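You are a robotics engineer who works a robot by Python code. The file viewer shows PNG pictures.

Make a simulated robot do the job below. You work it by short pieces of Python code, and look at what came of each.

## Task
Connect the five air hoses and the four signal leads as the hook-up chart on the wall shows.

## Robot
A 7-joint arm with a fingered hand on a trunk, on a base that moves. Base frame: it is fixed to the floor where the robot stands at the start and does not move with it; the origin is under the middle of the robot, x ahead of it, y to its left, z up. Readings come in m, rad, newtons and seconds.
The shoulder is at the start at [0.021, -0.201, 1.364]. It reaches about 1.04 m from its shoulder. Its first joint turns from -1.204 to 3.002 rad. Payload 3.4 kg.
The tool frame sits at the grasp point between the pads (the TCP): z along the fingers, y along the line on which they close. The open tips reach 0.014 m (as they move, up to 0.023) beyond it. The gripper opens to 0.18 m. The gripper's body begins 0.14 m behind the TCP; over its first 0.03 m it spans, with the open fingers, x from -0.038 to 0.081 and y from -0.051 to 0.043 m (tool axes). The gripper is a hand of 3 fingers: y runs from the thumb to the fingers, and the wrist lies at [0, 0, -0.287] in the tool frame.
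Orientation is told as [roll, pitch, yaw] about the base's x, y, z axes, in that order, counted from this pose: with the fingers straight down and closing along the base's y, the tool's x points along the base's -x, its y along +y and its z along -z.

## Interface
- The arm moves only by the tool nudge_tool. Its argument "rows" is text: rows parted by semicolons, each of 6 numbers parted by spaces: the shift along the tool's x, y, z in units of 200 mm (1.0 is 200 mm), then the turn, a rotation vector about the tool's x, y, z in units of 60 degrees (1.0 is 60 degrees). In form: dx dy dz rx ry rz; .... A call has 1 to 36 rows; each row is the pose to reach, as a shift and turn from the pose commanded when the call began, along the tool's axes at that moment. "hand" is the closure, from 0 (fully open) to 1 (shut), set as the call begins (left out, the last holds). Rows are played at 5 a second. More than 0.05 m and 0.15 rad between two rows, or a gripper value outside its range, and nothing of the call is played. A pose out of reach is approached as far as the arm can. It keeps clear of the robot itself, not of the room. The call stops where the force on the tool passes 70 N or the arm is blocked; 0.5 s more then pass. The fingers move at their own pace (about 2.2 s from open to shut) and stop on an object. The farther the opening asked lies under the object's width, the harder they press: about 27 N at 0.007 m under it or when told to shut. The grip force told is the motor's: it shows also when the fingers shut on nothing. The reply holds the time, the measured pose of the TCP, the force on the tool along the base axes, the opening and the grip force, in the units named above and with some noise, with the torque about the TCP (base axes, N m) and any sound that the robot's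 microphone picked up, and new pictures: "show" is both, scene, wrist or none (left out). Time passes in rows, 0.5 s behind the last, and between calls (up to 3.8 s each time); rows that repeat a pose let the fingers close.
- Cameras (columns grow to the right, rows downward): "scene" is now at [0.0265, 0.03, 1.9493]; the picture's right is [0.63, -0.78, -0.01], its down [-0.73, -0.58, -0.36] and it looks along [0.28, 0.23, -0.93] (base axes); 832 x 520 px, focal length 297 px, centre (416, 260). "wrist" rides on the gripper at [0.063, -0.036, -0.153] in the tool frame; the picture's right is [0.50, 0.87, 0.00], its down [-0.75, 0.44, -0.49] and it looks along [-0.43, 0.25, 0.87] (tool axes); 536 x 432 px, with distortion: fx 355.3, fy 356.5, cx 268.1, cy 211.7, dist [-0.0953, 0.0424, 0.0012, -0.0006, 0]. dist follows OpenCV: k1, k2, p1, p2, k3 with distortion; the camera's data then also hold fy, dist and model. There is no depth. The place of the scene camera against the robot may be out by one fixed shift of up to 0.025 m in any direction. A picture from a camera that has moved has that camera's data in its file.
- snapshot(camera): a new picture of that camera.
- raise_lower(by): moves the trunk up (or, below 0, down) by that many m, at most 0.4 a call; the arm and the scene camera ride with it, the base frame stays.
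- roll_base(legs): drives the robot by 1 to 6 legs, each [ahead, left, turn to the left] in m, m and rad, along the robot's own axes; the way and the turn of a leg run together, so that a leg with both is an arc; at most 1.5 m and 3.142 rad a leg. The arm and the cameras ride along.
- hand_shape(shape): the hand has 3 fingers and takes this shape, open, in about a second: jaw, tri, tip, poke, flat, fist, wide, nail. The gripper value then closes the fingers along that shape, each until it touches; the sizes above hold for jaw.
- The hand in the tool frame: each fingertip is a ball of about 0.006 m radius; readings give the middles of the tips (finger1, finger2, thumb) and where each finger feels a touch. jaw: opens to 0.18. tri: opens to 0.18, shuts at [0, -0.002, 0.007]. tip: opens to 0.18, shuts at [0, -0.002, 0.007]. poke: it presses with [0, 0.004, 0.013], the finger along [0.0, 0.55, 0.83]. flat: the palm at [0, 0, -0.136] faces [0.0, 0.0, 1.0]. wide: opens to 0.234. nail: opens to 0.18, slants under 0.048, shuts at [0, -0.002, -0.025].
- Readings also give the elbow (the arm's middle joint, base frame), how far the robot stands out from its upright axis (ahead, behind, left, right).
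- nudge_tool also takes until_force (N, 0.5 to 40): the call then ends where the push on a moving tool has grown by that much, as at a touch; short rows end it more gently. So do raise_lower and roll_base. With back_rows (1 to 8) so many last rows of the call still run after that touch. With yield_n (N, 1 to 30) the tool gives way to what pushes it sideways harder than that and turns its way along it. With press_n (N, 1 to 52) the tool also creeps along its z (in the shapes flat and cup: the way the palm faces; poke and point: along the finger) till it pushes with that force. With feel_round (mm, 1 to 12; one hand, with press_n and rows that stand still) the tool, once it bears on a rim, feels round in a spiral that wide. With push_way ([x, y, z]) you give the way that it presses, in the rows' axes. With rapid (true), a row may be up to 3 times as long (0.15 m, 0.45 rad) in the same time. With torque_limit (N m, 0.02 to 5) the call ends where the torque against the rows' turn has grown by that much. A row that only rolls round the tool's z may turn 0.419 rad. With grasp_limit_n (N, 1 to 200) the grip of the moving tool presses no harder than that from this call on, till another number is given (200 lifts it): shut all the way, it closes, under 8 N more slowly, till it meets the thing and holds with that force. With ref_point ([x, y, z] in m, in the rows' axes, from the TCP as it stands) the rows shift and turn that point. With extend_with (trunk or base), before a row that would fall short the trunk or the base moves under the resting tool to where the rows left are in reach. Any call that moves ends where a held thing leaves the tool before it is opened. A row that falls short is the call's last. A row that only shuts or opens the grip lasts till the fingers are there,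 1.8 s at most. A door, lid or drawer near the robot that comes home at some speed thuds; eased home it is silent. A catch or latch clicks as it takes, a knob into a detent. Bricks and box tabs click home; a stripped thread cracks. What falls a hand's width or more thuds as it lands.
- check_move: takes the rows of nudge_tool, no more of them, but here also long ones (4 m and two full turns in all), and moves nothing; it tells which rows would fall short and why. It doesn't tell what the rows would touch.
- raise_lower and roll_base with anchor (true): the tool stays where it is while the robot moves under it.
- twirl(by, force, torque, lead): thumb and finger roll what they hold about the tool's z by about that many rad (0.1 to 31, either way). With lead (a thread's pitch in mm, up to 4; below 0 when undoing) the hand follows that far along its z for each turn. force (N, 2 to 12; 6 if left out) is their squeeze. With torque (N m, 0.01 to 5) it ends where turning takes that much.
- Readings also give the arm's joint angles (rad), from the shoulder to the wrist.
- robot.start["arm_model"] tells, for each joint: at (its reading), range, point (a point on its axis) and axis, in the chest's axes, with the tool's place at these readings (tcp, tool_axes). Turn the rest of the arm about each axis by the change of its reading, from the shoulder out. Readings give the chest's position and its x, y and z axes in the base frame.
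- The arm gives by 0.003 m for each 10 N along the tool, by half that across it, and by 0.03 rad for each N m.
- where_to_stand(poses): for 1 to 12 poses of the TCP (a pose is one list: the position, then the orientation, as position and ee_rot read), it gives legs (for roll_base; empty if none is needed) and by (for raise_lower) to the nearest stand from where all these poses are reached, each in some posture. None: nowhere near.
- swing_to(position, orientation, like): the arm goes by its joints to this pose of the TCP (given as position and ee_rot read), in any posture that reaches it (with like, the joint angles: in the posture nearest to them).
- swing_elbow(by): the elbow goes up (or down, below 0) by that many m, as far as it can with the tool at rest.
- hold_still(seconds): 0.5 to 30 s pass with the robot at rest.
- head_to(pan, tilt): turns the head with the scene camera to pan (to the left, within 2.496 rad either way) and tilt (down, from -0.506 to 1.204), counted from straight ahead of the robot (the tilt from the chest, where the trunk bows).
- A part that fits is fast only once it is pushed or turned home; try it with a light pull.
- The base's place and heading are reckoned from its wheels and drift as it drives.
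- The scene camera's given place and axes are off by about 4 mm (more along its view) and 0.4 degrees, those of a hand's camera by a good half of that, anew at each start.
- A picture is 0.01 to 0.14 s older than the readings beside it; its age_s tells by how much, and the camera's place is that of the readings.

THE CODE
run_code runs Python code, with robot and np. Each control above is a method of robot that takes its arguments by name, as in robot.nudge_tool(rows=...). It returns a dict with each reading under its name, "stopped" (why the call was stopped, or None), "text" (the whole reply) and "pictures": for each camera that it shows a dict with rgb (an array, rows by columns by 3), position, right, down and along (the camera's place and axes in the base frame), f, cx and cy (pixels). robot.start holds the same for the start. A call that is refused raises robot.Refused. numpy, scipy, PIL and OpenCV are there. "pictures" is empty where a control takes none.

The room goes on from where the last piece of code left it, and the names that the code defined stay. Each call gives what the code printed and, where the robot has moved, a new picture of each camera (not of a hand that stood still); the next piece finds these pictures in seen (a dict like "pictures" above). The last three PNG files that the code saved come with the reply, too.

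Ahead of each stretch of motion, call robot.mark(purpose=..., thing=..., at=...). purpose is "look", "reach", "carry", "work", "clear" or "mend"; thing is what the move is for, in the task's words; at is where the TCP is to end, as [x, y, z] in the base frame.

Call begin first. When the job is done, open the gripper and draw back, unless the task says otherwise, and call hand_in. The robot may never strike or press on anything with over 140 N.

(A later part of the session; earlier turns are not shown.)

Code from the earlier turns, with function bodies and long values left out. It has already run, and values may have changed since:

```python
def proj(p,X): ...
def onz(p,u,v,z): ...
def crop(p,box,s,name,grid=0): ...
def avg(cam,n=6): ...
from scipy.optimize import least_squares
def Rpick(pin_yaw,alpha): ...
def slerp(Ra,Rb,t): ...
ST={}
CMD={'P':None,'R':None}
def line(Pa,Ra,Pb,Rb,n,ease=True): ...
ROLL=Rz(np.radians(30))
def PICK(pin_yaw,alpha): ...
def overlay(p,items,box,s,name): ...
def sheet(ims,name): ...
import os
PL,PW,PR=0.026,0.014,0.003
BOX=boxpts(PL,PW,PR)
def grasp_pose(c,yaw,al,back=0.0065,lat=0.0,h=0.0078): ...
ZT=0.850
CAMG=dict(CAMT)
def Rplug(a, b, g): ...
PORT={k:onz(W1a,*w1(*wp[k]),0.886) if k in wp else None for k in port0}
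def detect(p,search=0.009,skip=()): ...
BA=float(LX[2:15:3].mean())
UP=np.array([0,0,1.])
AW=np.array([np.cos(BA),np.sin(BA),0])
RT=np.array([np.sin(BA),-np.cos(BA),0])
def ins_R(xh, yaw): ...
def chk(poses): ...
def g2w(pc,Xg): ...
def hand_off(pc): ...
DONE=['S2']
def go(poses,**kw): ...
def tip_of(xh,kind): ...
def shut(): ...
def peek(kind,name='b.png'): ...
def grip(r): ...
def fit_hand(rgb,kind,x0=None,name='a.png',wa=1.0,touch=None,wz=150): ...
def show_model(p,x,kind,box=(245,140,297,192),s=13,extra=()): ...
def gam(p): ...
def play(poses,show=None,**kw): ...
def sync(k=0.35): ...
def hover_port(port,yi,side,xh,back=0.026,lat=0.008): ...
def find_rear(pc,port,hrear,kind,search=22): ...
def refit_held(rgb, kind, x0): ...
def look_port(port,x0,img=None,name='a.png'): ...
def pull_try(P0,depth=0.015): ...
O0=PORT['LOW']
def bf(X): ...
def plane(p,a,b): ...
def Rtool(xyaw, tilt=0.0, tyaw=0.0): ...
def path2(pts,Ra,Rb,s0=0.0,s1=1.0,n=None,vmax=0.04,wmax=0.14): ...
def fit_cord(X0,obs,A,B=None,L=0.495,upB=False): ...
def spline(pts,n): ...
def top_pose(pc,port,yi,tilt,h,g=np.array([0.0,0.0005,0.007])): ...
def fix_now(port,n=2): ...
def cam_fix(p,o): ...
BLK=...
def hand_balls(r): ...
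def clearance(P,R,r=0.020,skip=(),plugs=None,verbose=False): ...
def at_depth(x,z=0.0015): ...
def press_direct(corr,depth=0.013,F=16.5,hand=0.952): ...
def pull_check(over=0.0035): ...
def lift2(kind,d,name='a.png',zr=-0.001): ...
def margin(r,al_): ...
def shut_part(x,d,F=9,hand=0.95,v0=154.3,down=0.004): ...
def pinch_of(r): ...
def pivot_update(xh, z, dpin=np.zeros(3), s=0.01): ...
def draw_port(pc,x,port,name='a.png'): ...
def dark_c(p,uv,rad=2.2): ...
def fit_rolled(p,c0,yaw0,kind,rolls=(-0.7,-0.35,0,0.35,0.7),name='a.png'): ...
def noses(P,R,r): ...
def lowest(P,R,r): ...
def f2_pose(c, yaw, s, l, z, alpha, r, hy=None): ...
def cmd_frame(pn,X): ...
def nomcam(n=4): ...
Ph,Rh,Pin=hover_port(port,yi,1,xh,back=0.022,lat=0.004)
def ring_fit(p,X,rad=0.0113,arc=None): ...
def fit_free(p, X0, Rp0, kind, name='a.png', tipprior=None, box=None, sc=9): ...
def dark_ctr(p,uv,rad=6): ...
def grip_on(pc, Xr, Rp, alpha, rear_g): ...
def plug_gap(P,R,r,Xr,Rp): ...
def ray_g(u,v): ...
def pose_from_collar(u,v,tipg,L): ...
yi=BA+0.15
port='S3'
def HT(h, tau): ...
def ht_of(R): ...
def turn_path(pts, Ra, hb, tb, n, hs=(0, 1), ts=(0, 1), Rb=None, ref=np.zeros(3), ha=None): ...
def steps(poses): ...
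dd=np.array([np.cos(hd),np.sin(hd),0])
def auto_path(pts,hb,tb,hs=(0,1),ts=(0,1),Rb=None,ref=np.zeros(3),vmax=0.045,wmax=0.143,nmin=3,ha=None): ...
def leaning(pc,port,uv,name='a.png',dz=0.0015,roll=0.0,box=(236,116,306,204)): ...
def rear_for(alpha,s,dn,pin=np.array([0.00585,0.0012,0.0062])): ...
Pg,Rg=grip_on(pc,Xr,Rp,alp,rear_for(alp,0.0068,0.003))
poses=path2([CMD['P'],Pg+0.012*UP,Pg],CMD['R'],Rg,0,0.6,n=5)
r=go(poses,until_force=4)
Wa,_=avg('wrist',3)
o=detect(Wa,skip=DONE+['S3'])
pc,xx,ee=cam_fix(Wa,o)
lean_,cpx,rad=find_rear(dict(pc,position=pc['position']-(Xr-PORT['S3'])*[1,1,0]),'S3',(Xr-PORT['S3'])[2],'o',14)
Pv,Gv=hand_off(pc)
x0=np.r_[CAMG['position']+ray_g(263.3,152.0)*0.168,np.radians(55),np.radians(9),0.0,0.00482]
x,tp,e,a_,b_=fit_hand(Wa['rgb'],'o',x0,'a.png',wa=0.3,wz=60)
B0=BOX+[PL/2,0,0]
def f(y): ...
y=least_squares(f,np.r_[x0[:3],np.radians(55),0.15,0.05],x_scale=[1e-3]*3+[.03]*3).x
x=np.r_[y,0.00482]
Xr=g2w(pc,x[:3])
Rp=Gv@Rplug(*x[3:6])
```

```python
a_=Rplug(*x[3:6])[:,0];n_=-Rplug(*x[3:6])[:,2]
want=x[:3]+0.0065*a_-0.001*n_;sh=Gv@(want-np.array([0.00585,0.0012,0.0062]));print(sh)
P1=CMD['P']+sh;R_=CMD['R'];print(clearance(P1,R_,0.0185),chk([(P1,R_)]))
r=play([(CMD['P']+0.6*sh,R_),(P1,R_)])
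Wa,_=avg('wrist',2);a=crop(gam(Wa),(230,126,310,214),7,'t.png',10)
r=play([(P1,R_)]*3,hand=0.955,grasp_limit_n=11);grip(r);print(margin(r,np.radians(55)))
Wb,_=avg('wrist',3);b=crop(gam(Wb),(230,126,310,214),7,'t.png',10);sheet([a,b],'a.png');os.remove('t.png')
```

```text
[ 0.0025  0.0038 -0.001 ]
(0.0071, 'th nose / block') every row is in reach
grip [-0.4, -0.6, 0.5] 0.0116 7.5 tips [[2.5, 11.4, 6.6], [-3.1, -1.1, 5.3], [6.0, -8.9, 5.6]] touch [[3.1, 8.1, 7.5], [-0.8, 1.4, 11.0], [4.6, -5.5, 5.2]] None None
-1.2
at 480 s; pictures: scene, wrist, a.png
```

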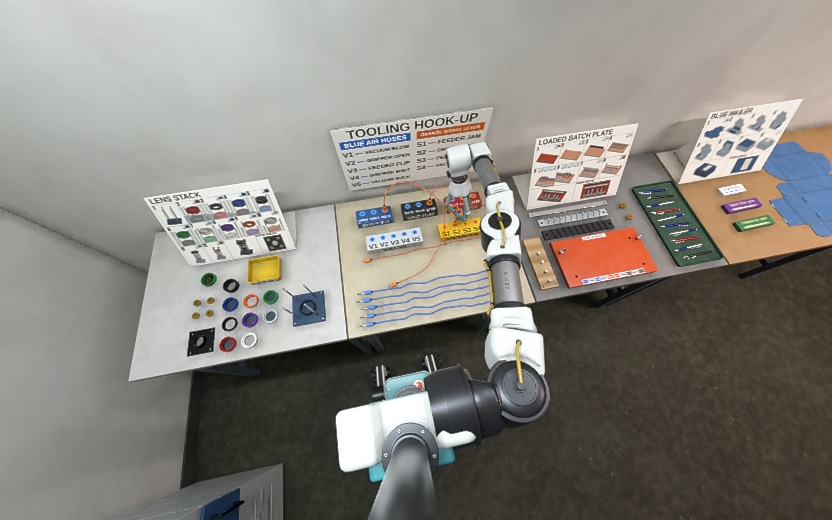

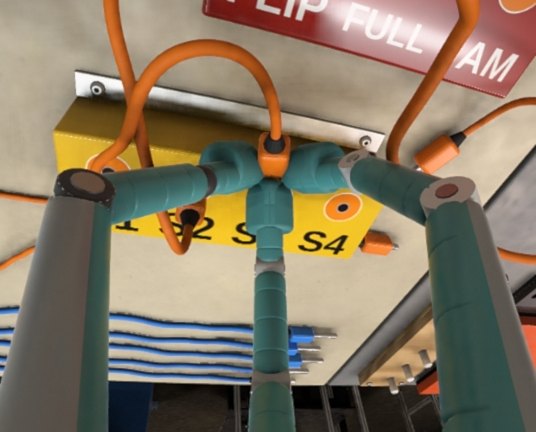

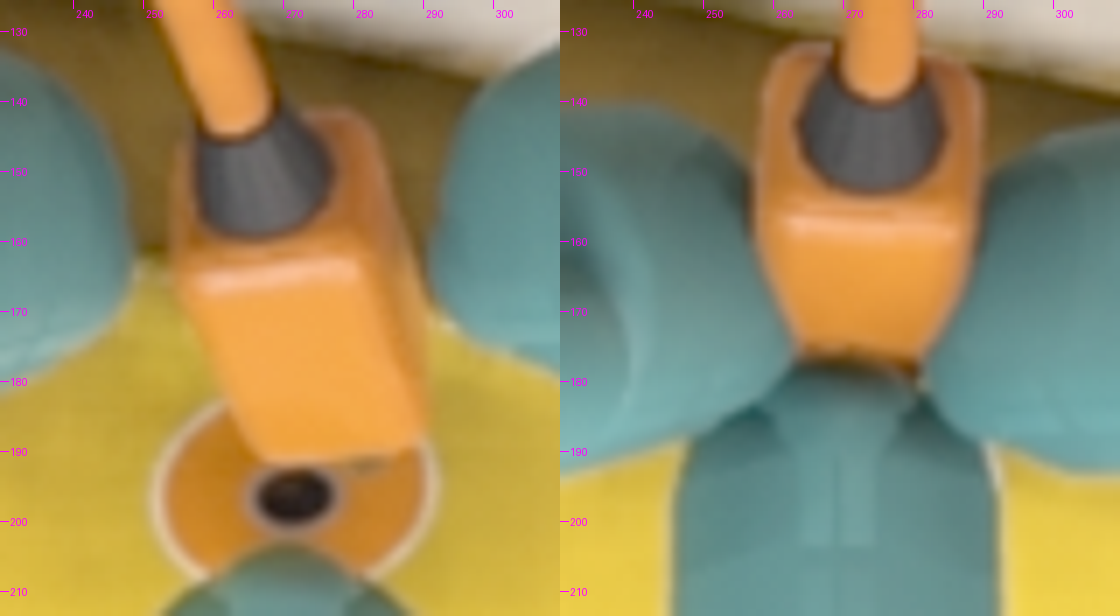

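```python
x0=np.r_[CAMG['position']+ray_g(274,144.5)*0.163,np.radians(47),0,0.0,0.00482];xh=x0;print(xh)
psi=-1.78;d=np.array([np.cos(psi),np.sin(psi),0]);Rl=PICK(psi,np.radians(46))
rear=np.array([0.590,-0.035,ZT+0.007]);Pl=rear-Rl@ROLL.T@xh[:3];print(Pl)
P0=CMD['P'].copy()
poses=auto_path([P0,P0+[-0.008,-0.004,0.025],[0.68,0.0,0.975],[0.61,-0.035,0.955],Pl+[0,0,0.03],Pl+0.008*UP],psi+np.pi,np.radians(-44),hs=(0.3,0.85),ts=(0.4,0.9),vmax=0.022)
print(len(poses),chk(poses));print([(P+R@ROLL.T@CAMG['position']).round(2).tolist() for P,R in poses[::2]],min(clearance(P,R,0.011) for P,R in poses[3:]))
robot.mark(purpose='mend',thing='orange plug to the table for a new grip',at=Pl.tolist())
r=go(poses);sync();grip(r)
Wb,_=avg('wrist',3);xh,tp,*e_=fit_hand(Wb['rgb'],'o',xh,'a.png',wz=1500);print(xh[:3],np.degrees(xh[3:6]),e_)
Sx,_=avg('scene',4);crop(gam(Sx),(370,160,540,300),7,'b.png',10)
```

```text
[0.0203 0.0027 0.0013 0.8203 0.     0.     0.0048]
[ 0.5845 -0.0478  0.872 ]
19 every row is in reach
[[0.84, 0.09, 1.05], [0.84, 0.09, 1.07], [0.82, 0.08, 1.09], [0.79, 0.07, 1.1], [0.75, 0.07, 1.1], [0.71, 0.08, 1.08], [0.66, 0.09, 1.04], [0.63, 0.1, 0.99], [0.62, 0.11, 0.96], [0.62, 0.11, 0.94]] (0.0185, 'th thimble / S2 collar')
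grip [-0.8, -0.7, -0.2] 0.0115 7.8 tips [[2.5, 11.4, 6.6], [-3.1, -1.1, 5.3], [6.0, -8.9, 5.6]] touch [[2.5, 7.3, 6.8], [-1.7, 1.4, 11.1], [4.6, -5.8, 5.3]] None None
[ 0.0209  0.003  -0.0005] [46.8328 -2.4588  4.8764] [np.float64(0.125052473779796), 51, 33]
at 485 s; pictures: scene, wrist, a.png, b.png
```

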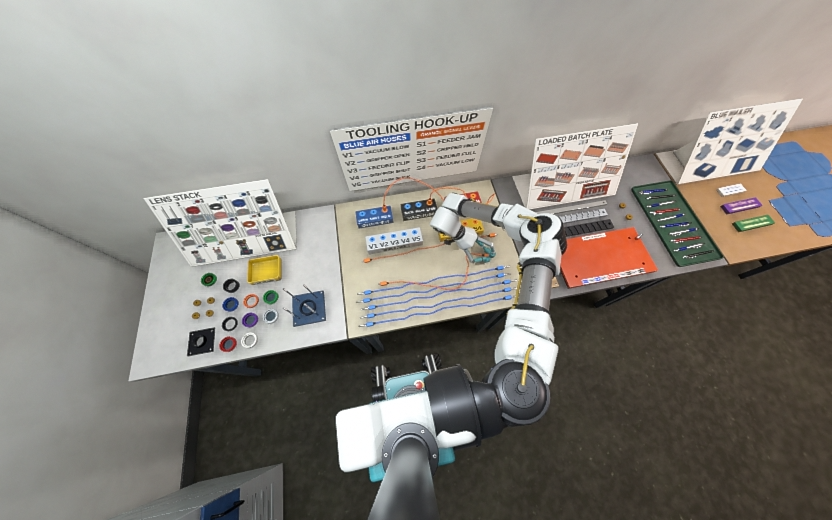

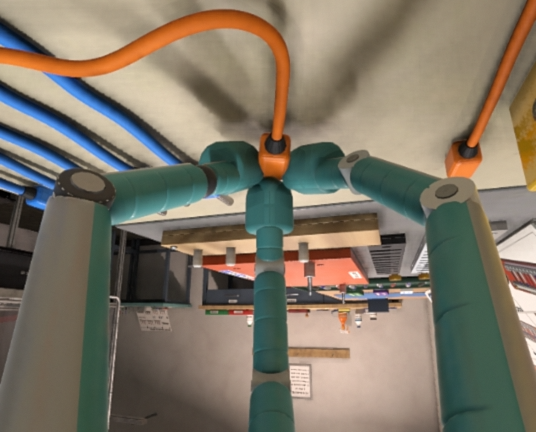

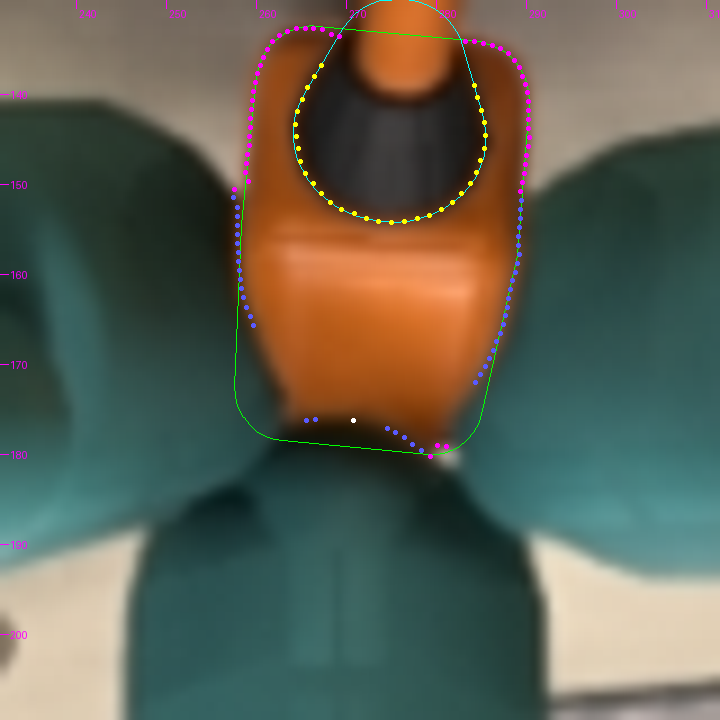

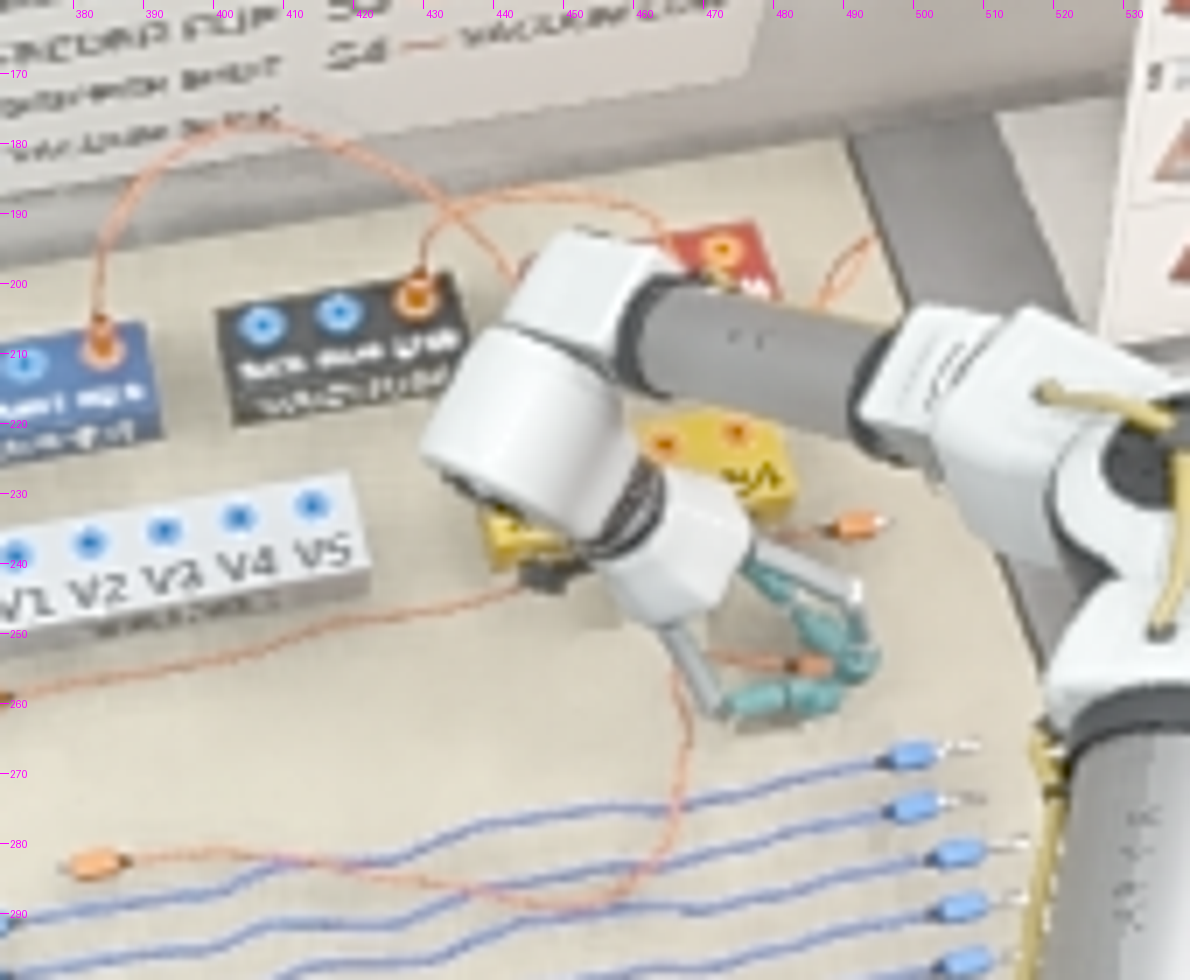

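```python
P0=CMD['P'].copy();R_=CMD['R']
r=play([(P0-h*UP,R_) for h in (0.003,0.006,0.009,0.012)],until_force=2.2);grip(r);print(ST['P']-Pl)
Pq=np.r_[P0[:2],ST['P'][2]];CMD['P'],CMD['R']=Pq.copy(),R_
G=R_@ROLL.T;Rk=PICK(psi+0.03,np.radians(44))
rear_w=Pq+G@xh[:3];Pk=rear_w-Rk@ROLL.T@rear_for(np.radians(44),0.0075,-0.0005);print(Pk,Pq)
Pk[2]=0.8690
robot.mark(purpose='reach',thing='orange signal lead plug for S3',at=Pk.tolist())
r=play([(Pq,R_),(Pq+0.5*(Pk-Pq)+0.001*UP,slerp(R_,Rk,0.5)),(Pk+0.001*UP,Rk),(Pk,Rk)],hand=0.895);grip(r)
x=peek('o','a.png');print(proj(CAMG,x[:3]),proj(CAMG,rear_for(np.radians(44),0.0075,-0.0005)))
```

```text
grip [0.2, 0.3, 0.7] 0.0112 8.6 tips [[2.0, 11.7, 5.6], [-3.1, -1.1, 5.3], [6.0, -8.9, 5.6]] touch [[2.3, 7.4, 7.0], [0.1, 2.1, 11.4], [4.9, -7.0, 6.6]] stopped in row 4: the force on the tool changed by as much as was asked; the commanded pose now lies on the row's line, as far along as the tool got None
[ 0.0001 -0.0008 -0.0008]
[ 0.5881 -0.0403  0.8661] [ 0.5845 -0.048   0.8712]
grip [0.2, -0.2, 0.3] 0.018 0.1 tips [[4.4, 15.8, 5.9], [-7.6, -0.8, 5.0], [6.7, -11.7, 6.0]] touch [[6.6, 9.1, 5.0], [-2.3, -0.4, 9.4], [5.0, -6.1, 7.2]] None None
before shut: rear [0.0162 0.0021 0.0052] [47.5 -2.5  1.8] 0.3 37 0
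[[272.4636 150.2526]] [[270.6548 162.9695]]
at 489 s; pictures: scene, wrist, a.png
```

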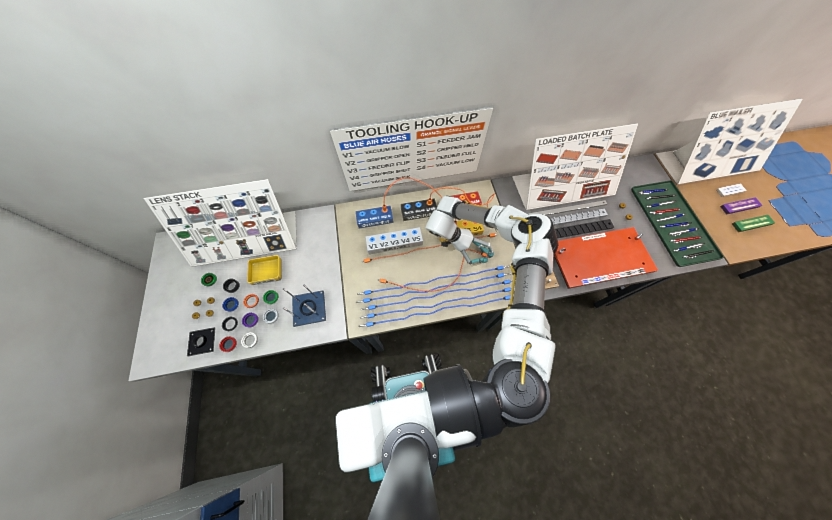

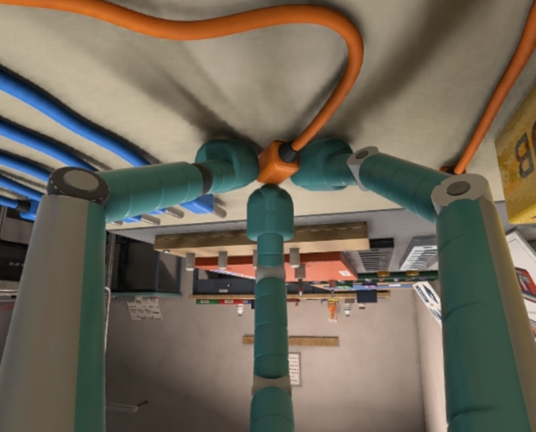

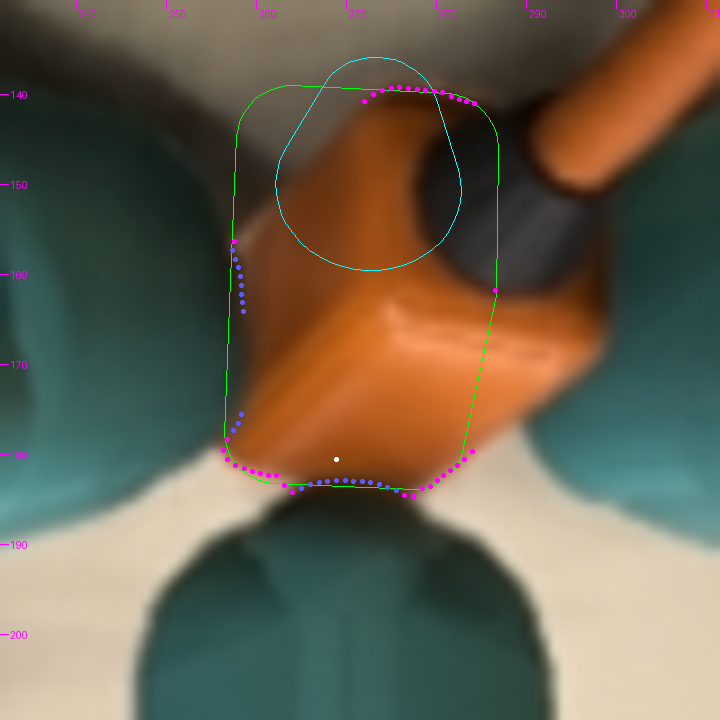

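```python
r=play([(Pk+0.002*UP,Rk),(Pk+0.003*UP,Rk)],hand=0.85);grip(r)
pn=nomcam();crop(gam(pn),(210,100,340,210),7,'b.png',10)
```

```text
grip [0.2, 0.0, 0.0] 0.0275 0.0 tips [[10.4, 17.2, 7.0], [-19.2, 0.5, 7.1], [9.8, -18.1, 6.3]] touch [] None None
at 490 s; pictures: scene, wrist, b.png
```

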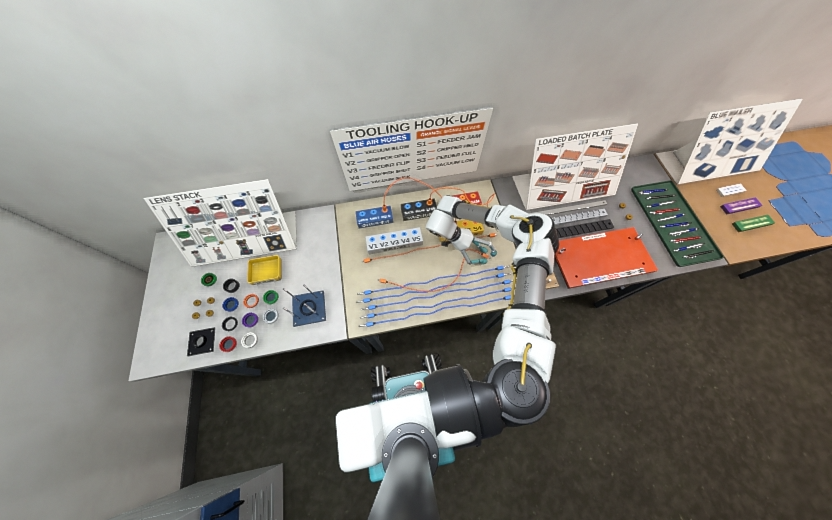

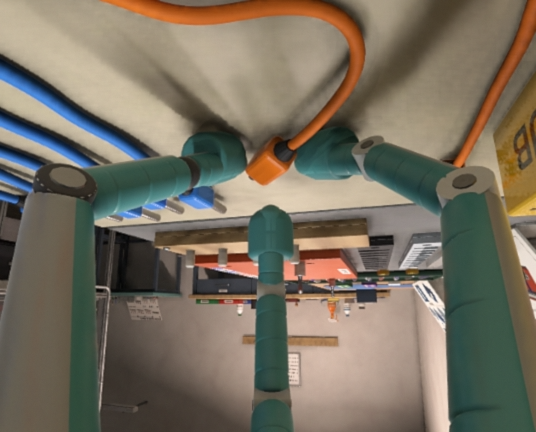

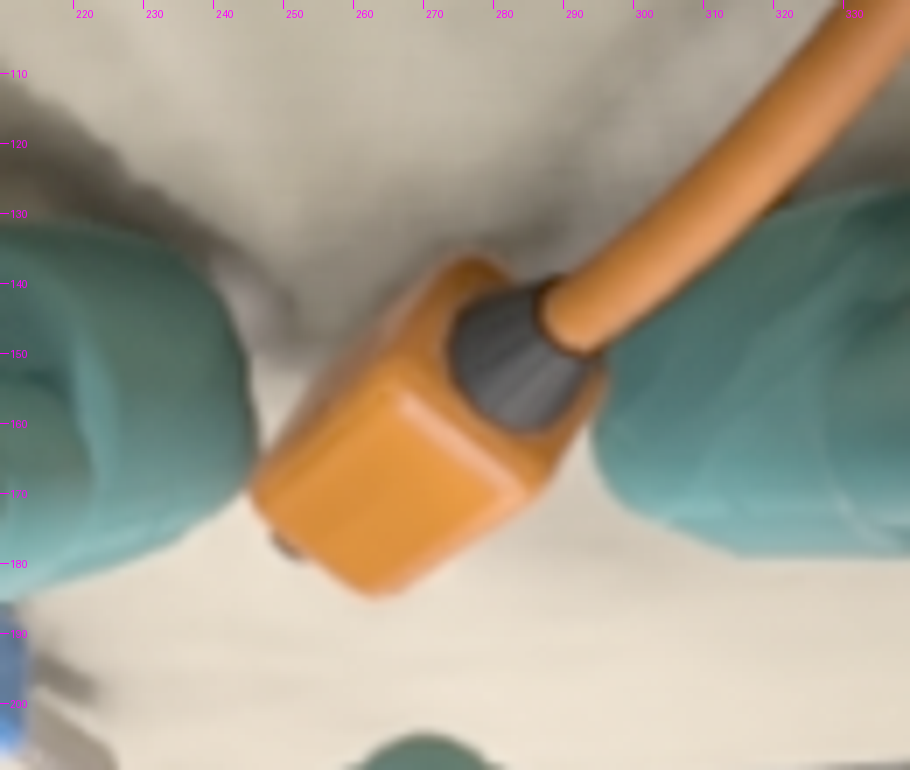

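```python
y0=psi-0.42;d0=np.array([np.cos(y0),np.sin(y0),0]);c0=onz(pn,283.5,151,ZT+0.008)+d0*PL/2
x2=fit_rolled(pn,c0,y0,'o',rolls=(0,0.2,0.4,0.6))
c2=cmd_frame(pn,x2[:3])
for a in (44,50,55):
    print(a,[clearance(*grasp_pose(c2,y,np.radians(a),back=0.0065,h=0.0088),0.0186) for y in (x2[3],x2[3]+0.1,x2[3]+0.2,x2[3]+0.3)])
```

```text
plug [ 0.5878 -0.0435  0.8585] yaw -2.212 roll/pitch [30.8 -1.1] 56
44 [(0.0009, 'f1 mid / block'), (0.0031, 'f1 mid / block'), (0.0061, 'f1 mid / block'), (0.0101, 'f1 mid / block')]
50 [(0.0066, 'f1 mid / block'), (0.0082, 'f1 mid / block'), (0.0106, 'f1 mid / block'), (0.0138, 'f1 mid / block')]
55 [(0.0124, 'f1 mid / block'), (0.0135, 'f1 mid / block'), (0.0154, 'f1 mid / block'), (0.0181, 'f1 mid / block')]
at 490 s; pictures: a.png
```

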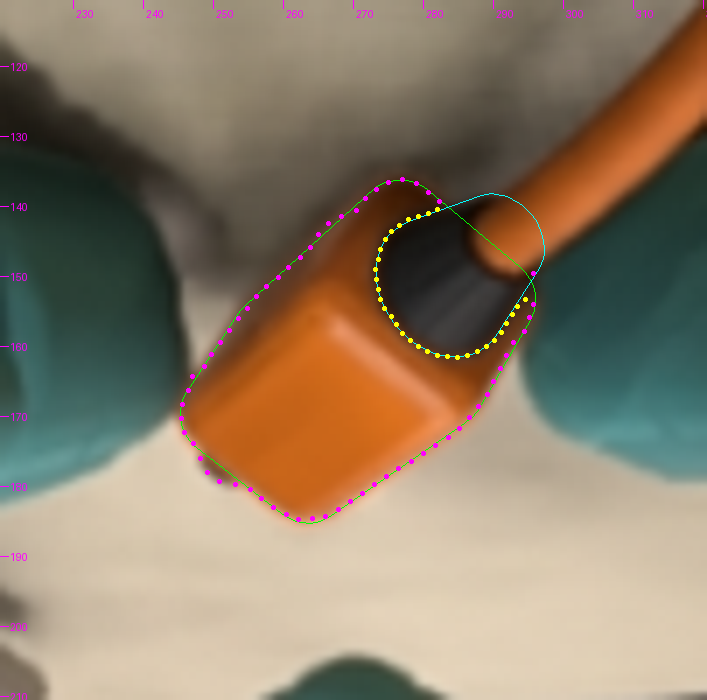

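```python
a45=np.radians(45);hy=-2.06;G=Rpick(hy,a45);d=np.array([np.cos(hy),np.sin(hy),0]);dp=np.array([np.cos(x2[3]),np.sin(x2[3]),0])
pinch=c2-dp*(PL/2-0.0075)
Pk=pinch-G@np.array([0.0058,-0.0008,0.0062]);Pk[2]=0.8695;Rk=G@ROLL
print(Pk-CMD['P'],clearance(Pk-0.003*UP,Rk,0.019),clearance(Pk-0.003*UP,Rk,0.012))
robot.mark(purpose='reach',thing='orange signal lead plug for S3',at=Pk.tolist())
r=play(line(CMD['P'],CMD['R'],Pk+0.002*UP,Rk,4)+[(Pk,Rk)],until_force=4);grip(r)
Wb,_=avg('wrist',3);x,tp,e,a_,b_=fit_hand(Wb['rgb'],'o',np.r_[0.0125,0.0,0.002,a45,-0.15,0.5,0.0048],'a.png',wa=0.5);print(x[:3],np.degrees(x[3:6]),e,a_,b_,proj(CAMG,x[:3]))
```

```text
[ 0.0047  0.0031 -0.0025] (0.0038, 'f1 mid / block') (0.0086, 'f1 mid / block')
grip [0.3, -0.3, -0.2] 0.0275 0.1 tips [[8.6, 16.6, 6.6], [-19.2, 0.5, 7.1], [9.8, -18.1, 6.3]] touch [] None None
[ 0.0126 -0.0001  0.0024] [44.8615 -8.1788 34.9975] 0.11580417395194331 127 33 [[267.9323 159.5371]]
at 491 s; pictures: scene, wrist, a.png
```

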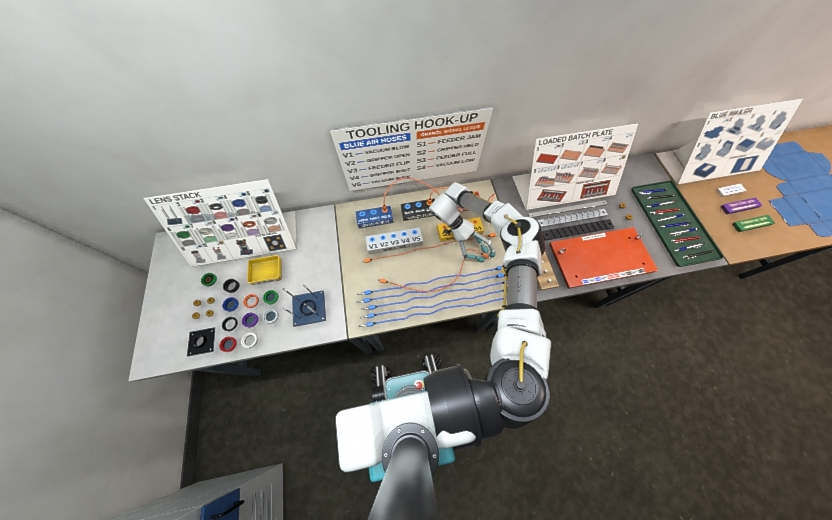

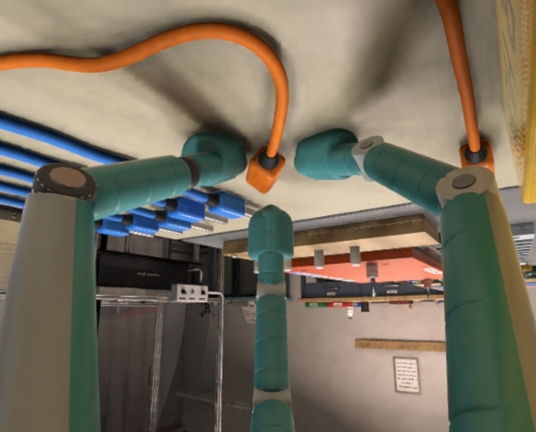

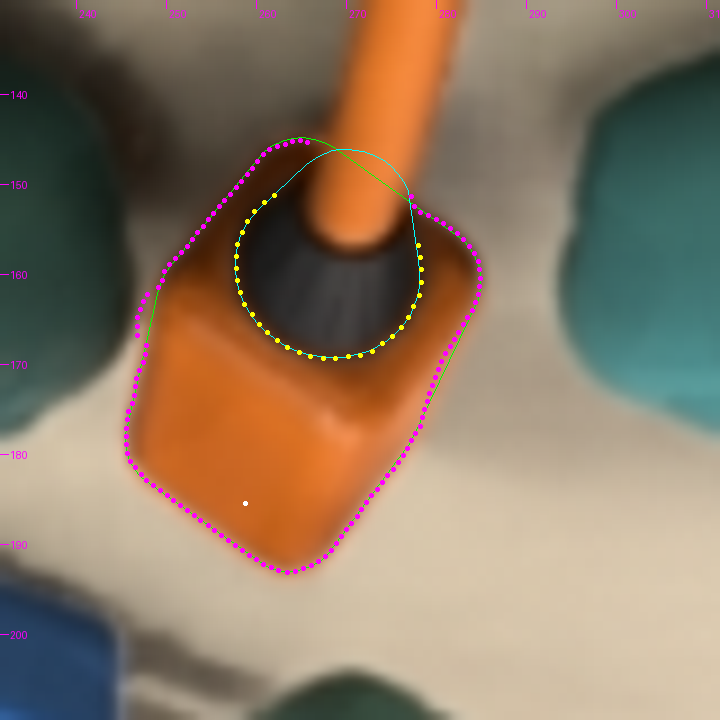

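```python
P0=CMD['P'].copy();R_=CMD['R']
r=play([(P0-0.0012*UP,R_)]);print(r['force'])
r=play([(P0-(0.0012+h*0.004)*UP,R_) for h in (0.55,0.9,1,1,1)],hand=0.96,grasp_limit_n=14)
grip(r);print('margin',margin(r,np.radians(43)))
x=peek('o','a.png')
```

```text
[0.6, -0.3, 1.1]
grip [-1.4, -0.4, 4.5] 0.0146 14.0 tips [[4.4, 12.4, 5.8], [-10.5, 0.8, 6.9], [4.6, -8.7, 5.6]] touch [[4.8, 8.9, 6.3], [-9.4, 3.9, 11.6], [5.1, -5.7, 6.2]] None None
margin 6.9
before shut: rear [0.0112 0.0034 0.0007] [44.2 -4.1 -0.4] 0.19 40 31
at 493 s; pictures: scene, wrist, a.png
```

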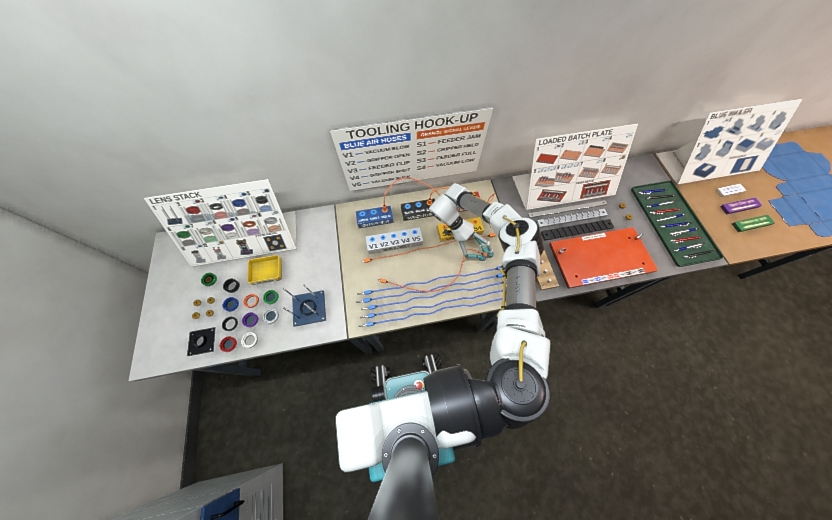

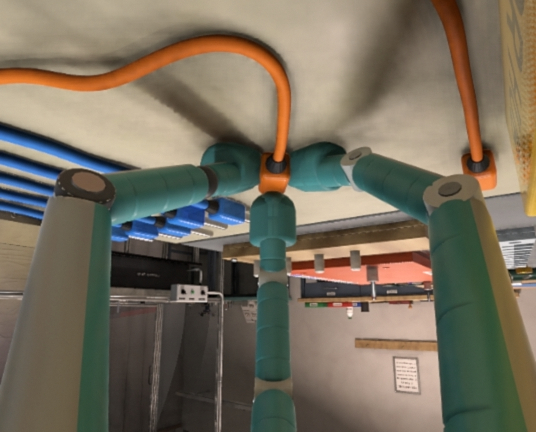

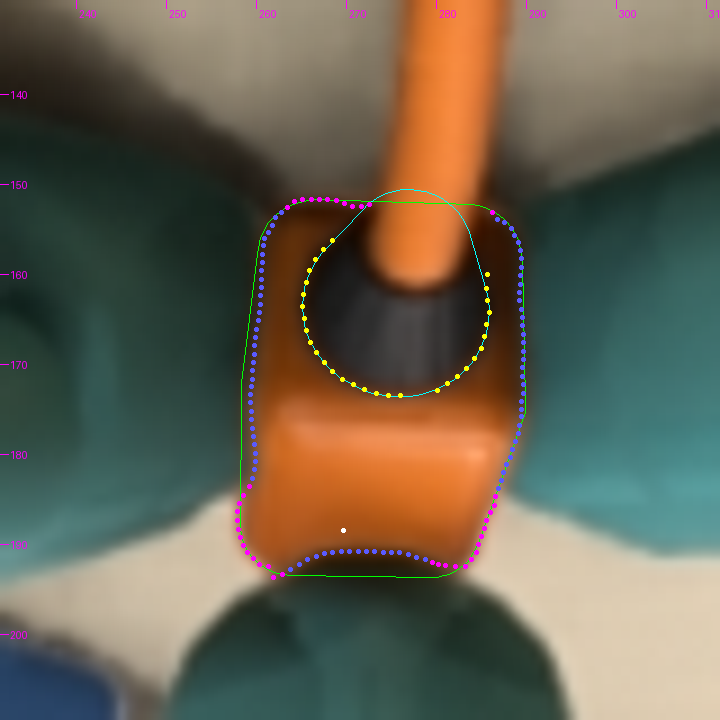

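```python
robot.mark(purpose='carry',thing='orange signal lead plug to S3',at=(PORT['S3']+0.03*UP).tolist())
xh,Wb=lift2('o',-1.5*d,'b.png',zr=0.0005);m=margin(ST['r'],xh[3]);print('margin',m)
assert m is not None and m>4.5
port='S3';yi=BA+0.15;dd=np.array([np.cos(yi),np.sin(yi),0])
Ph,Rh,Pin=hover_port(port,yi,1,xh,back=0.020,lat=0.0);hb,tb=ht_of(Rh);print(hb,tb,Ph)
P0=CMD['P'].copy()
poses=auto_path([P0,[0.60,-0.045,0.935],[0.64,-0.01,0.955],Ph-0.02*dd+0.012*UP,Ph],hb,tb,hs=(0.1,0.8),ts=(0.0,0.85),Rb=Rh,wmax=0.125)
print(len(poses),min(clearance(P,R,0.011) for P,R in poses))
r=go(poses);sync();grip(r);print('margin',margin(r,xh[3]))
Wa,o,pc,xh3,tp,tw,ax=look_port(port,xh)
```

```text
grip [0.2, -0.6, -1.1] 0.014 9.9 tips [[3.8, 11.4, 5.4], [-4.9, 1.0, 4.8], [5.4, -9.0, 5.7]] touch [[3.7, 8.2, 5.8], [-3.5, 1.8, 10.8], [5.7, -5.9, 5.3]] None None
held [ 0.0177  0.0029 -0.0007] [45.2 -3.9  2. ] [-0.0078  0.0005  0.0246] [np.float64(0.13036324637891994), 47, 32]
margin 2.0
Traceback (most recent call last):
  File "code222", line 4, in <module>
    assert m is not None and m>4.5
           ^^^^^^^^^^^^^^^^^^^^^^^
AssertionError
at 494 s; pictures: scene, wrist, b.png
```

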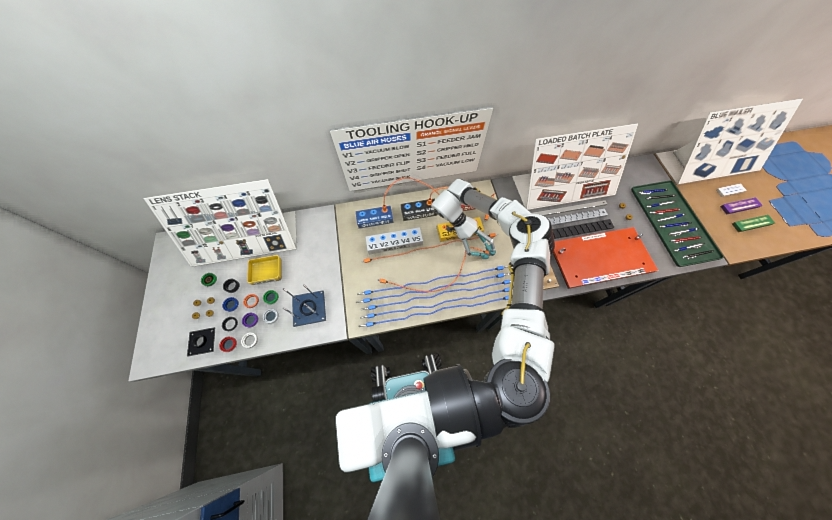

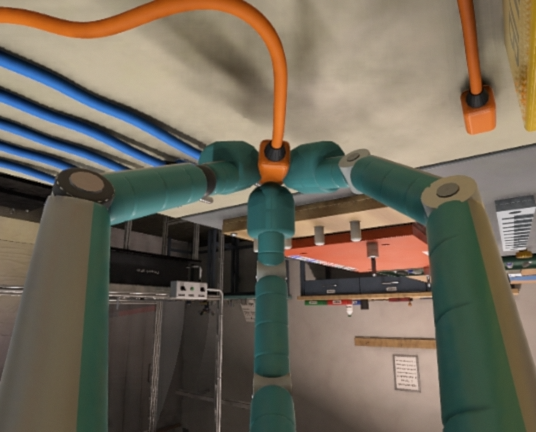

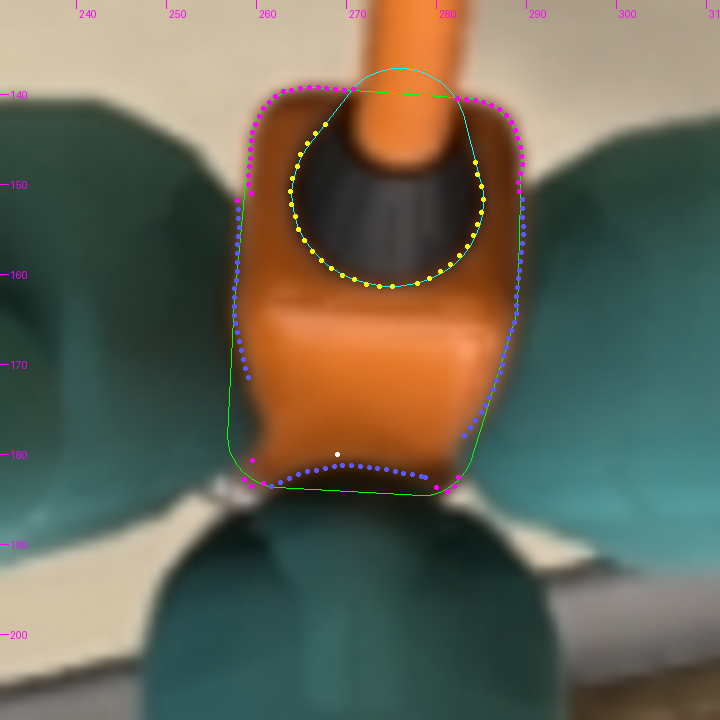

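```python
def wb(aw,lf_,z): return O0*[1,1,0]+aw*AW-lf_*RT+z*UP
CORN=wb(-0.175,-0.19,0.8917);print(CORN)
hc=BA+np.pi/4;dd=np.array([np.cos(hc),np.sin(hc),0])
Rh=ins_R(xh,hc);rear_w=CORN-(0.007+0.016)*dd+0.010*UP;Ph=rear_w-Rh@ROLL.T@xh[:3];hb,tb=ht_of(Rh);print(hb,tb,Ph)
P0=CMD['P'].copy()
poses=auto_path([P0,[0.60,-0.065,0.92],[0.635,-0.075,0.915],Ph],hb,tb,hs=(0.0,0.8),ts=(0.0,0.9),Rb=Rh,wmax=0.125)
print(len(poses),min(clearance(P,R,0.011) for P,R in poses),[(P+R@ROLL.T@CAMG['position']).round(2).tolist() for P,R in poses[::3]])
robot.mark(purpose='mend',thing='orange plug to the block corner, to seat it deeper in the fingers',at=Ph.tolist())
r=go(poses);sync();grip(r)
Wa,_=avg('wrist',4);xa,tp,e,n1_,n2_=refit_held(Wa['rgb'],'o',xh);o=detect(Wa,skip=DONE);pc,xx,ee=cam_fix(Wa,o);print(list(o),ee,xa[:3],np.degrees(xa[3:6]),e,margin(r,xa[3]))
q=BLK[1];rect=np.array([wb(q[0],q[2],0.8917),wb(q[0],q[3],0.8917),wb(q[1],q[3],0.8917),wb(q[1],q[2],0.8917),wb(q[0],q[2],0.8917),wb(q[0],q[2],0.85)])
dense=np.concatenate([np.linspace(a,b,12) for a,b in zip(rect[:-1],rect[1:])])
overlay(gam(pc),[('line',proj(pc,dense),(255,0,255))],(120,0,420,220),4,'a.png')
```

```text
[ 0.6922 -0.0417  0.8917]
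0.9039648058335706 0.7902746670044809 [ 0.6689 -0.0679  0.8885]
19 (0.0199, 'f1 thimble / block') [[0.66, 0.09, 0.96], [0.66, 0.07, 1.01], [0.65, 0.02, 1.06], [0.64, -0.03, 1.08], [0.63, -0.08, 1.08], [0.62, -0.1, 1.06], [0.62, -0.11, 1.05]]
grip [-0.6, -0.7, 0.3] 0.0147 10.0 tips [[4.0, 11.7, 5.9], [-4.9, 1.0, 4.8], [4.8, -8.5, 5.5]] touch [[5.7, 8.9, 6.3], [-0.0, 0.2, 8.8], [5.3, -6.2, 6.2]] None None
['S4'] 0.010989901524851575 [ 0.0183  0.0019 -0.001 ] [42.3383 -0.5667 -4.3025] 0.11816588491025748 2.4
at 498 s; pictures: scene, wrist, a.png
```

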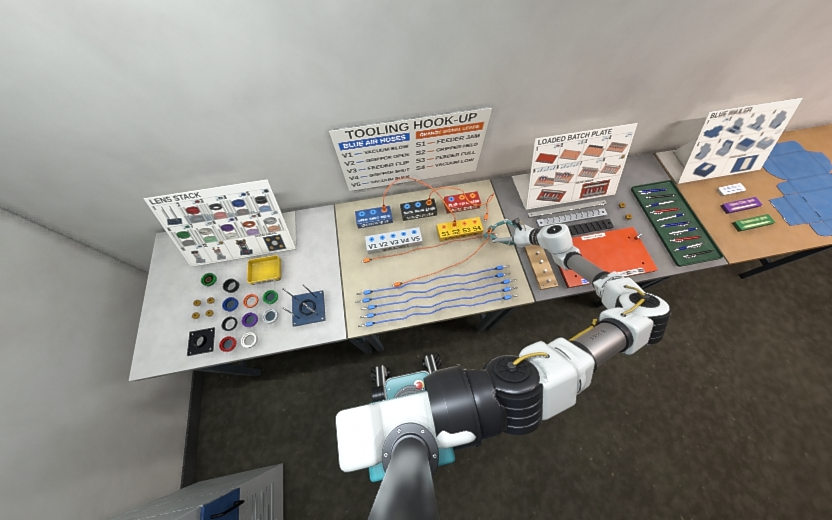

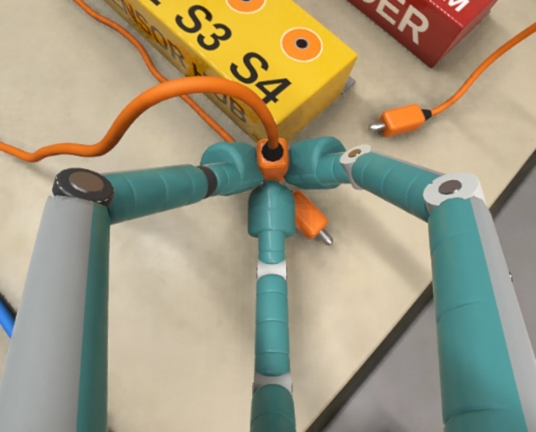

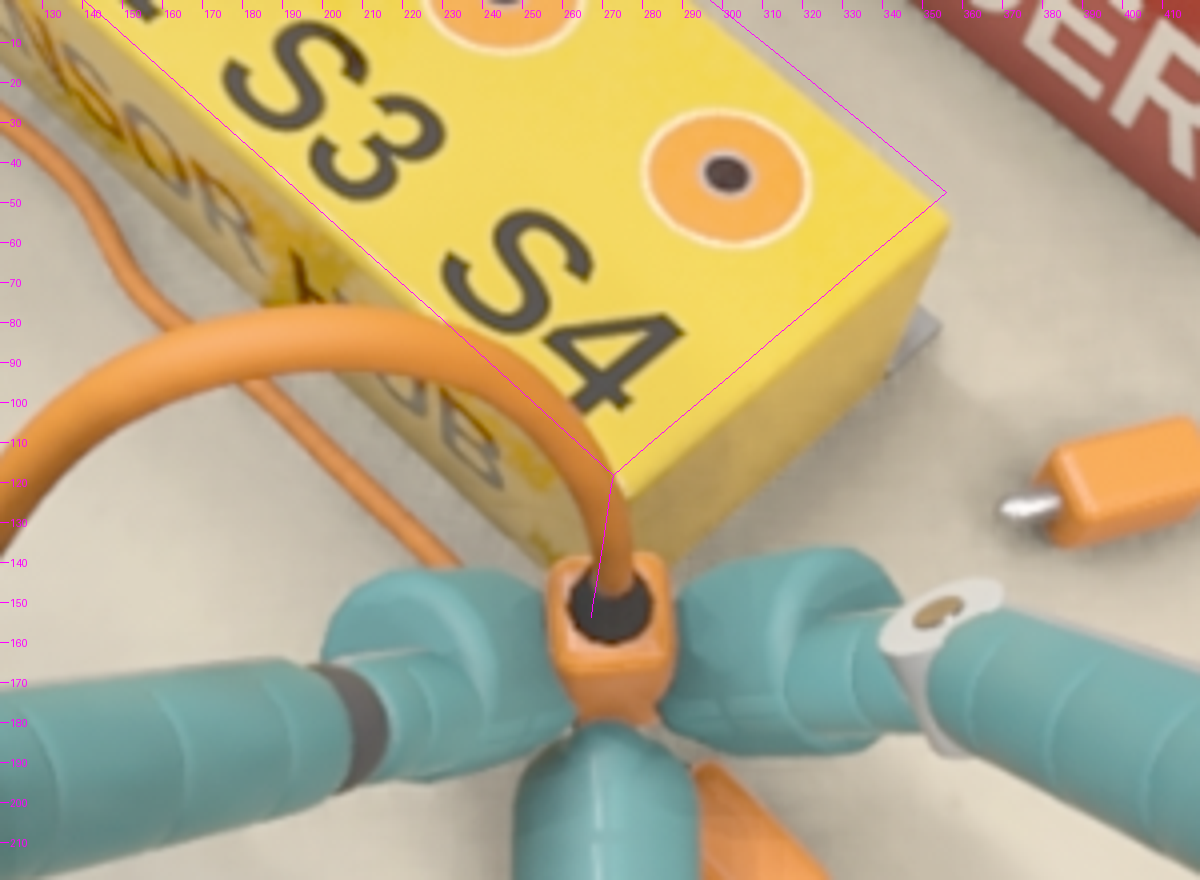

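```python
CORN=onz(pc,274.5,125.5,0.8917);print(CORN,bf(CORN));xh=xa
BLK[1]=(-0.177,-0.110,-0.1925,-0.011)
Pv,Gv=hand_off(pc);Gc=CMD['R']@ROLL.T;off=CMD['P']-Pv
Rh=(Gc@Gv.T)@ins_R(xh,hc)
Pc=CORN-0.007*dd+0.004*UP-(ins_R(xh,hc)@ROLL.T)@xh[:3]+off;print(Pc-CMD['P'],off)
poses=line(CMD['P'],CMD['R'],Pc-0.004*dd,Rh,3)+[(Pc+s*dd,Rh) for s in (-0.002,0,0.002,0.004)]
robot.mark(purpose='mend',thing='orange plug against the block corner',at=Pc.tolist())
r=play(poses,until_force=3);grip(r);print(ST['P']-Pc)
if r['stopped']: CMD['P'],CMD['R']=Pc+((ST['P']-Pc)@dd)*dd,Rh
Wa,_=avg('wrist',3);crop(gam(Wa),(200,90,340,220),7,'a.png',10)
```

```text
[ 0.6903 -0.0453  0.8917] [-0.1773 -0.1934  0.8917]
[ 0.0079  0.0079 -0.0062] [ 0.0007 -0.0008 -0.0003]
grip [-1.4, -1.8, -0.2] 0.0138 12.9 tips [[4.0, 11.7, 5.9], [-4.9, 1.0, 4.8], [4.8, -8.5, 5.5]] touch [[4.3, 8.6, 5.6], [-2.2, 0.6, 9.6], [5.5, -5.8, 6.1]] stopped in row 7: the force on the tool changed by as much as was asked; the commanded pose now lies on the row's line, as far along as the tool got None
[ 0.0016  0.0011 -0.0005]
at 501 s; pictures: scene, wrist, a.png
```

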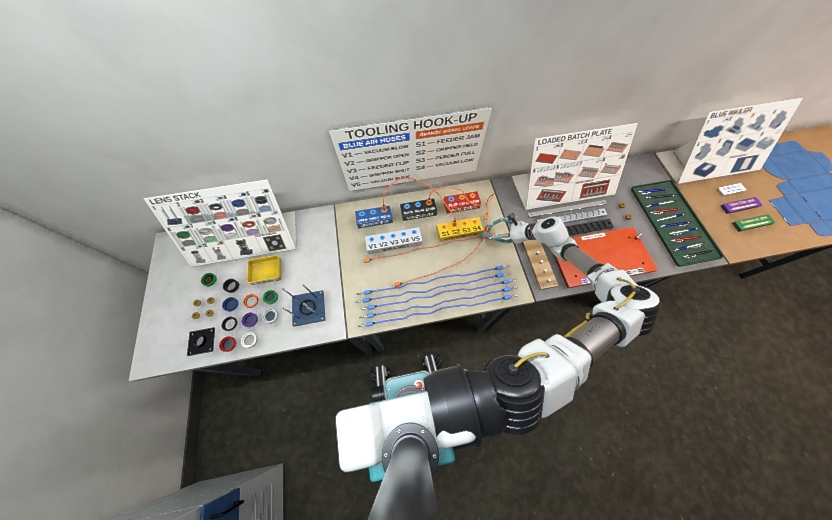

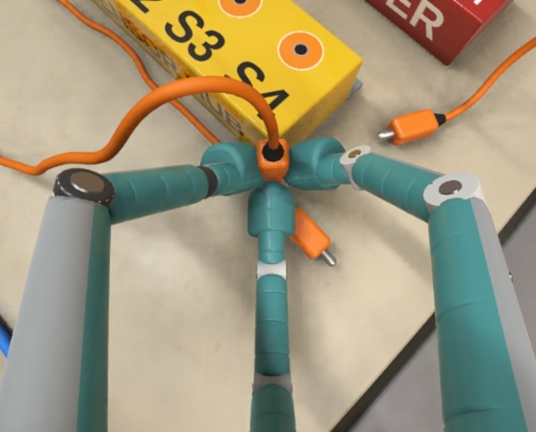

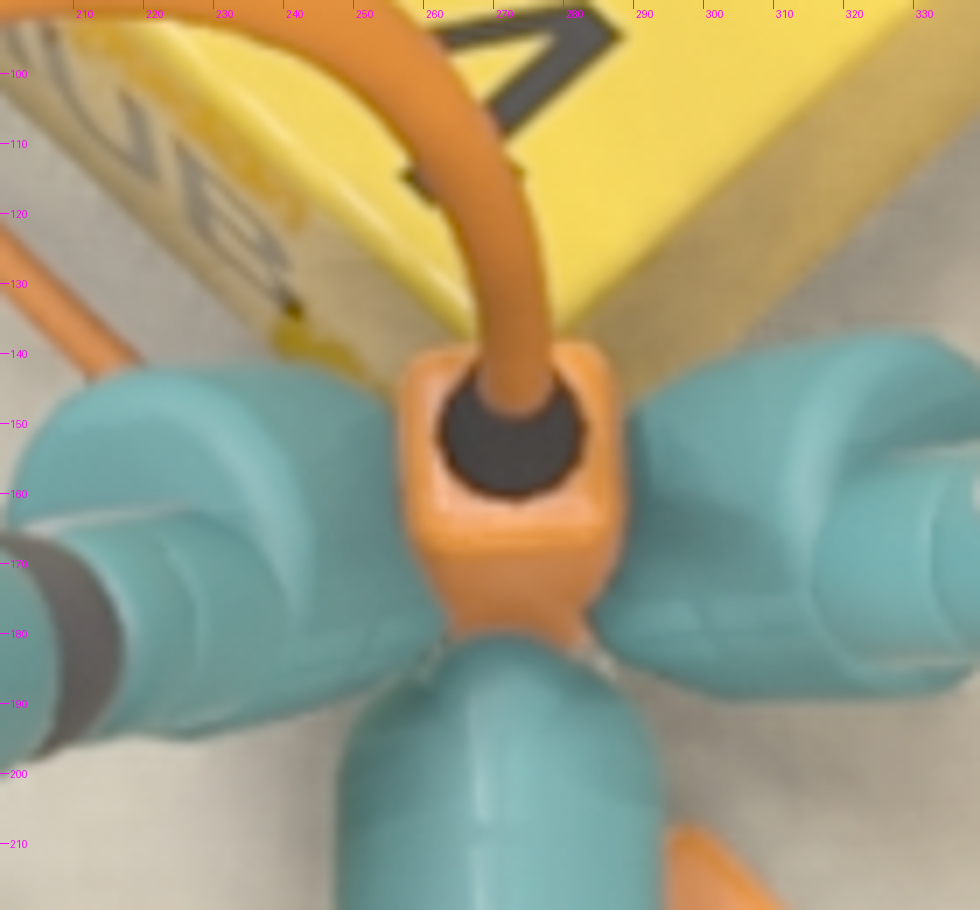

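```python
PIV=np.array([0.0048,0.0012,0.006]);R0_=CMD['R'];Q0=CMD['P']+R0_@ROLL.T@PIV;h0,t0=ht_of(R0_);R1_=HT(h0,np.radians(22))
def seat_pose(s,adv,up):
    R_=slerp(R0_,R1_,s);return Q0+adv*dd+up*UP-R_@ROLL.T@PIV,R_
poses=[seat_pose(*a) for a in ((0,0.001,0),(0.2,0.0025,0),(0.5,0.0045,0.0005),(0.8,0.0065,0.001),(1,0.008,0.0015))]
r=play(poses,grasp_limit_n=6);grip(r);print(margin(r,np.radians(22)),ST['P']-CMD['P'])
Wa,_=avg('wrist',3);crop(gam(Wa),(200,90,340,220),7,'a.png',10)
```

```text
grip [-6.2, -2.8, -1.0] 0.0146 6.0 tips [[0.3, 11.0, 5.4], [-8.4, -0.8, 5.3], [5.9, -9.0, 6.7]] touch [[2.0, 6.6, 6.1], [-3.8, -0.0, 7.3], [4.7, -6.5, 5.6]] None None
6.1 [-0.0016 -0.0015 -0.0024]
at 502 s; pictures: scene, wrist, a.png
```

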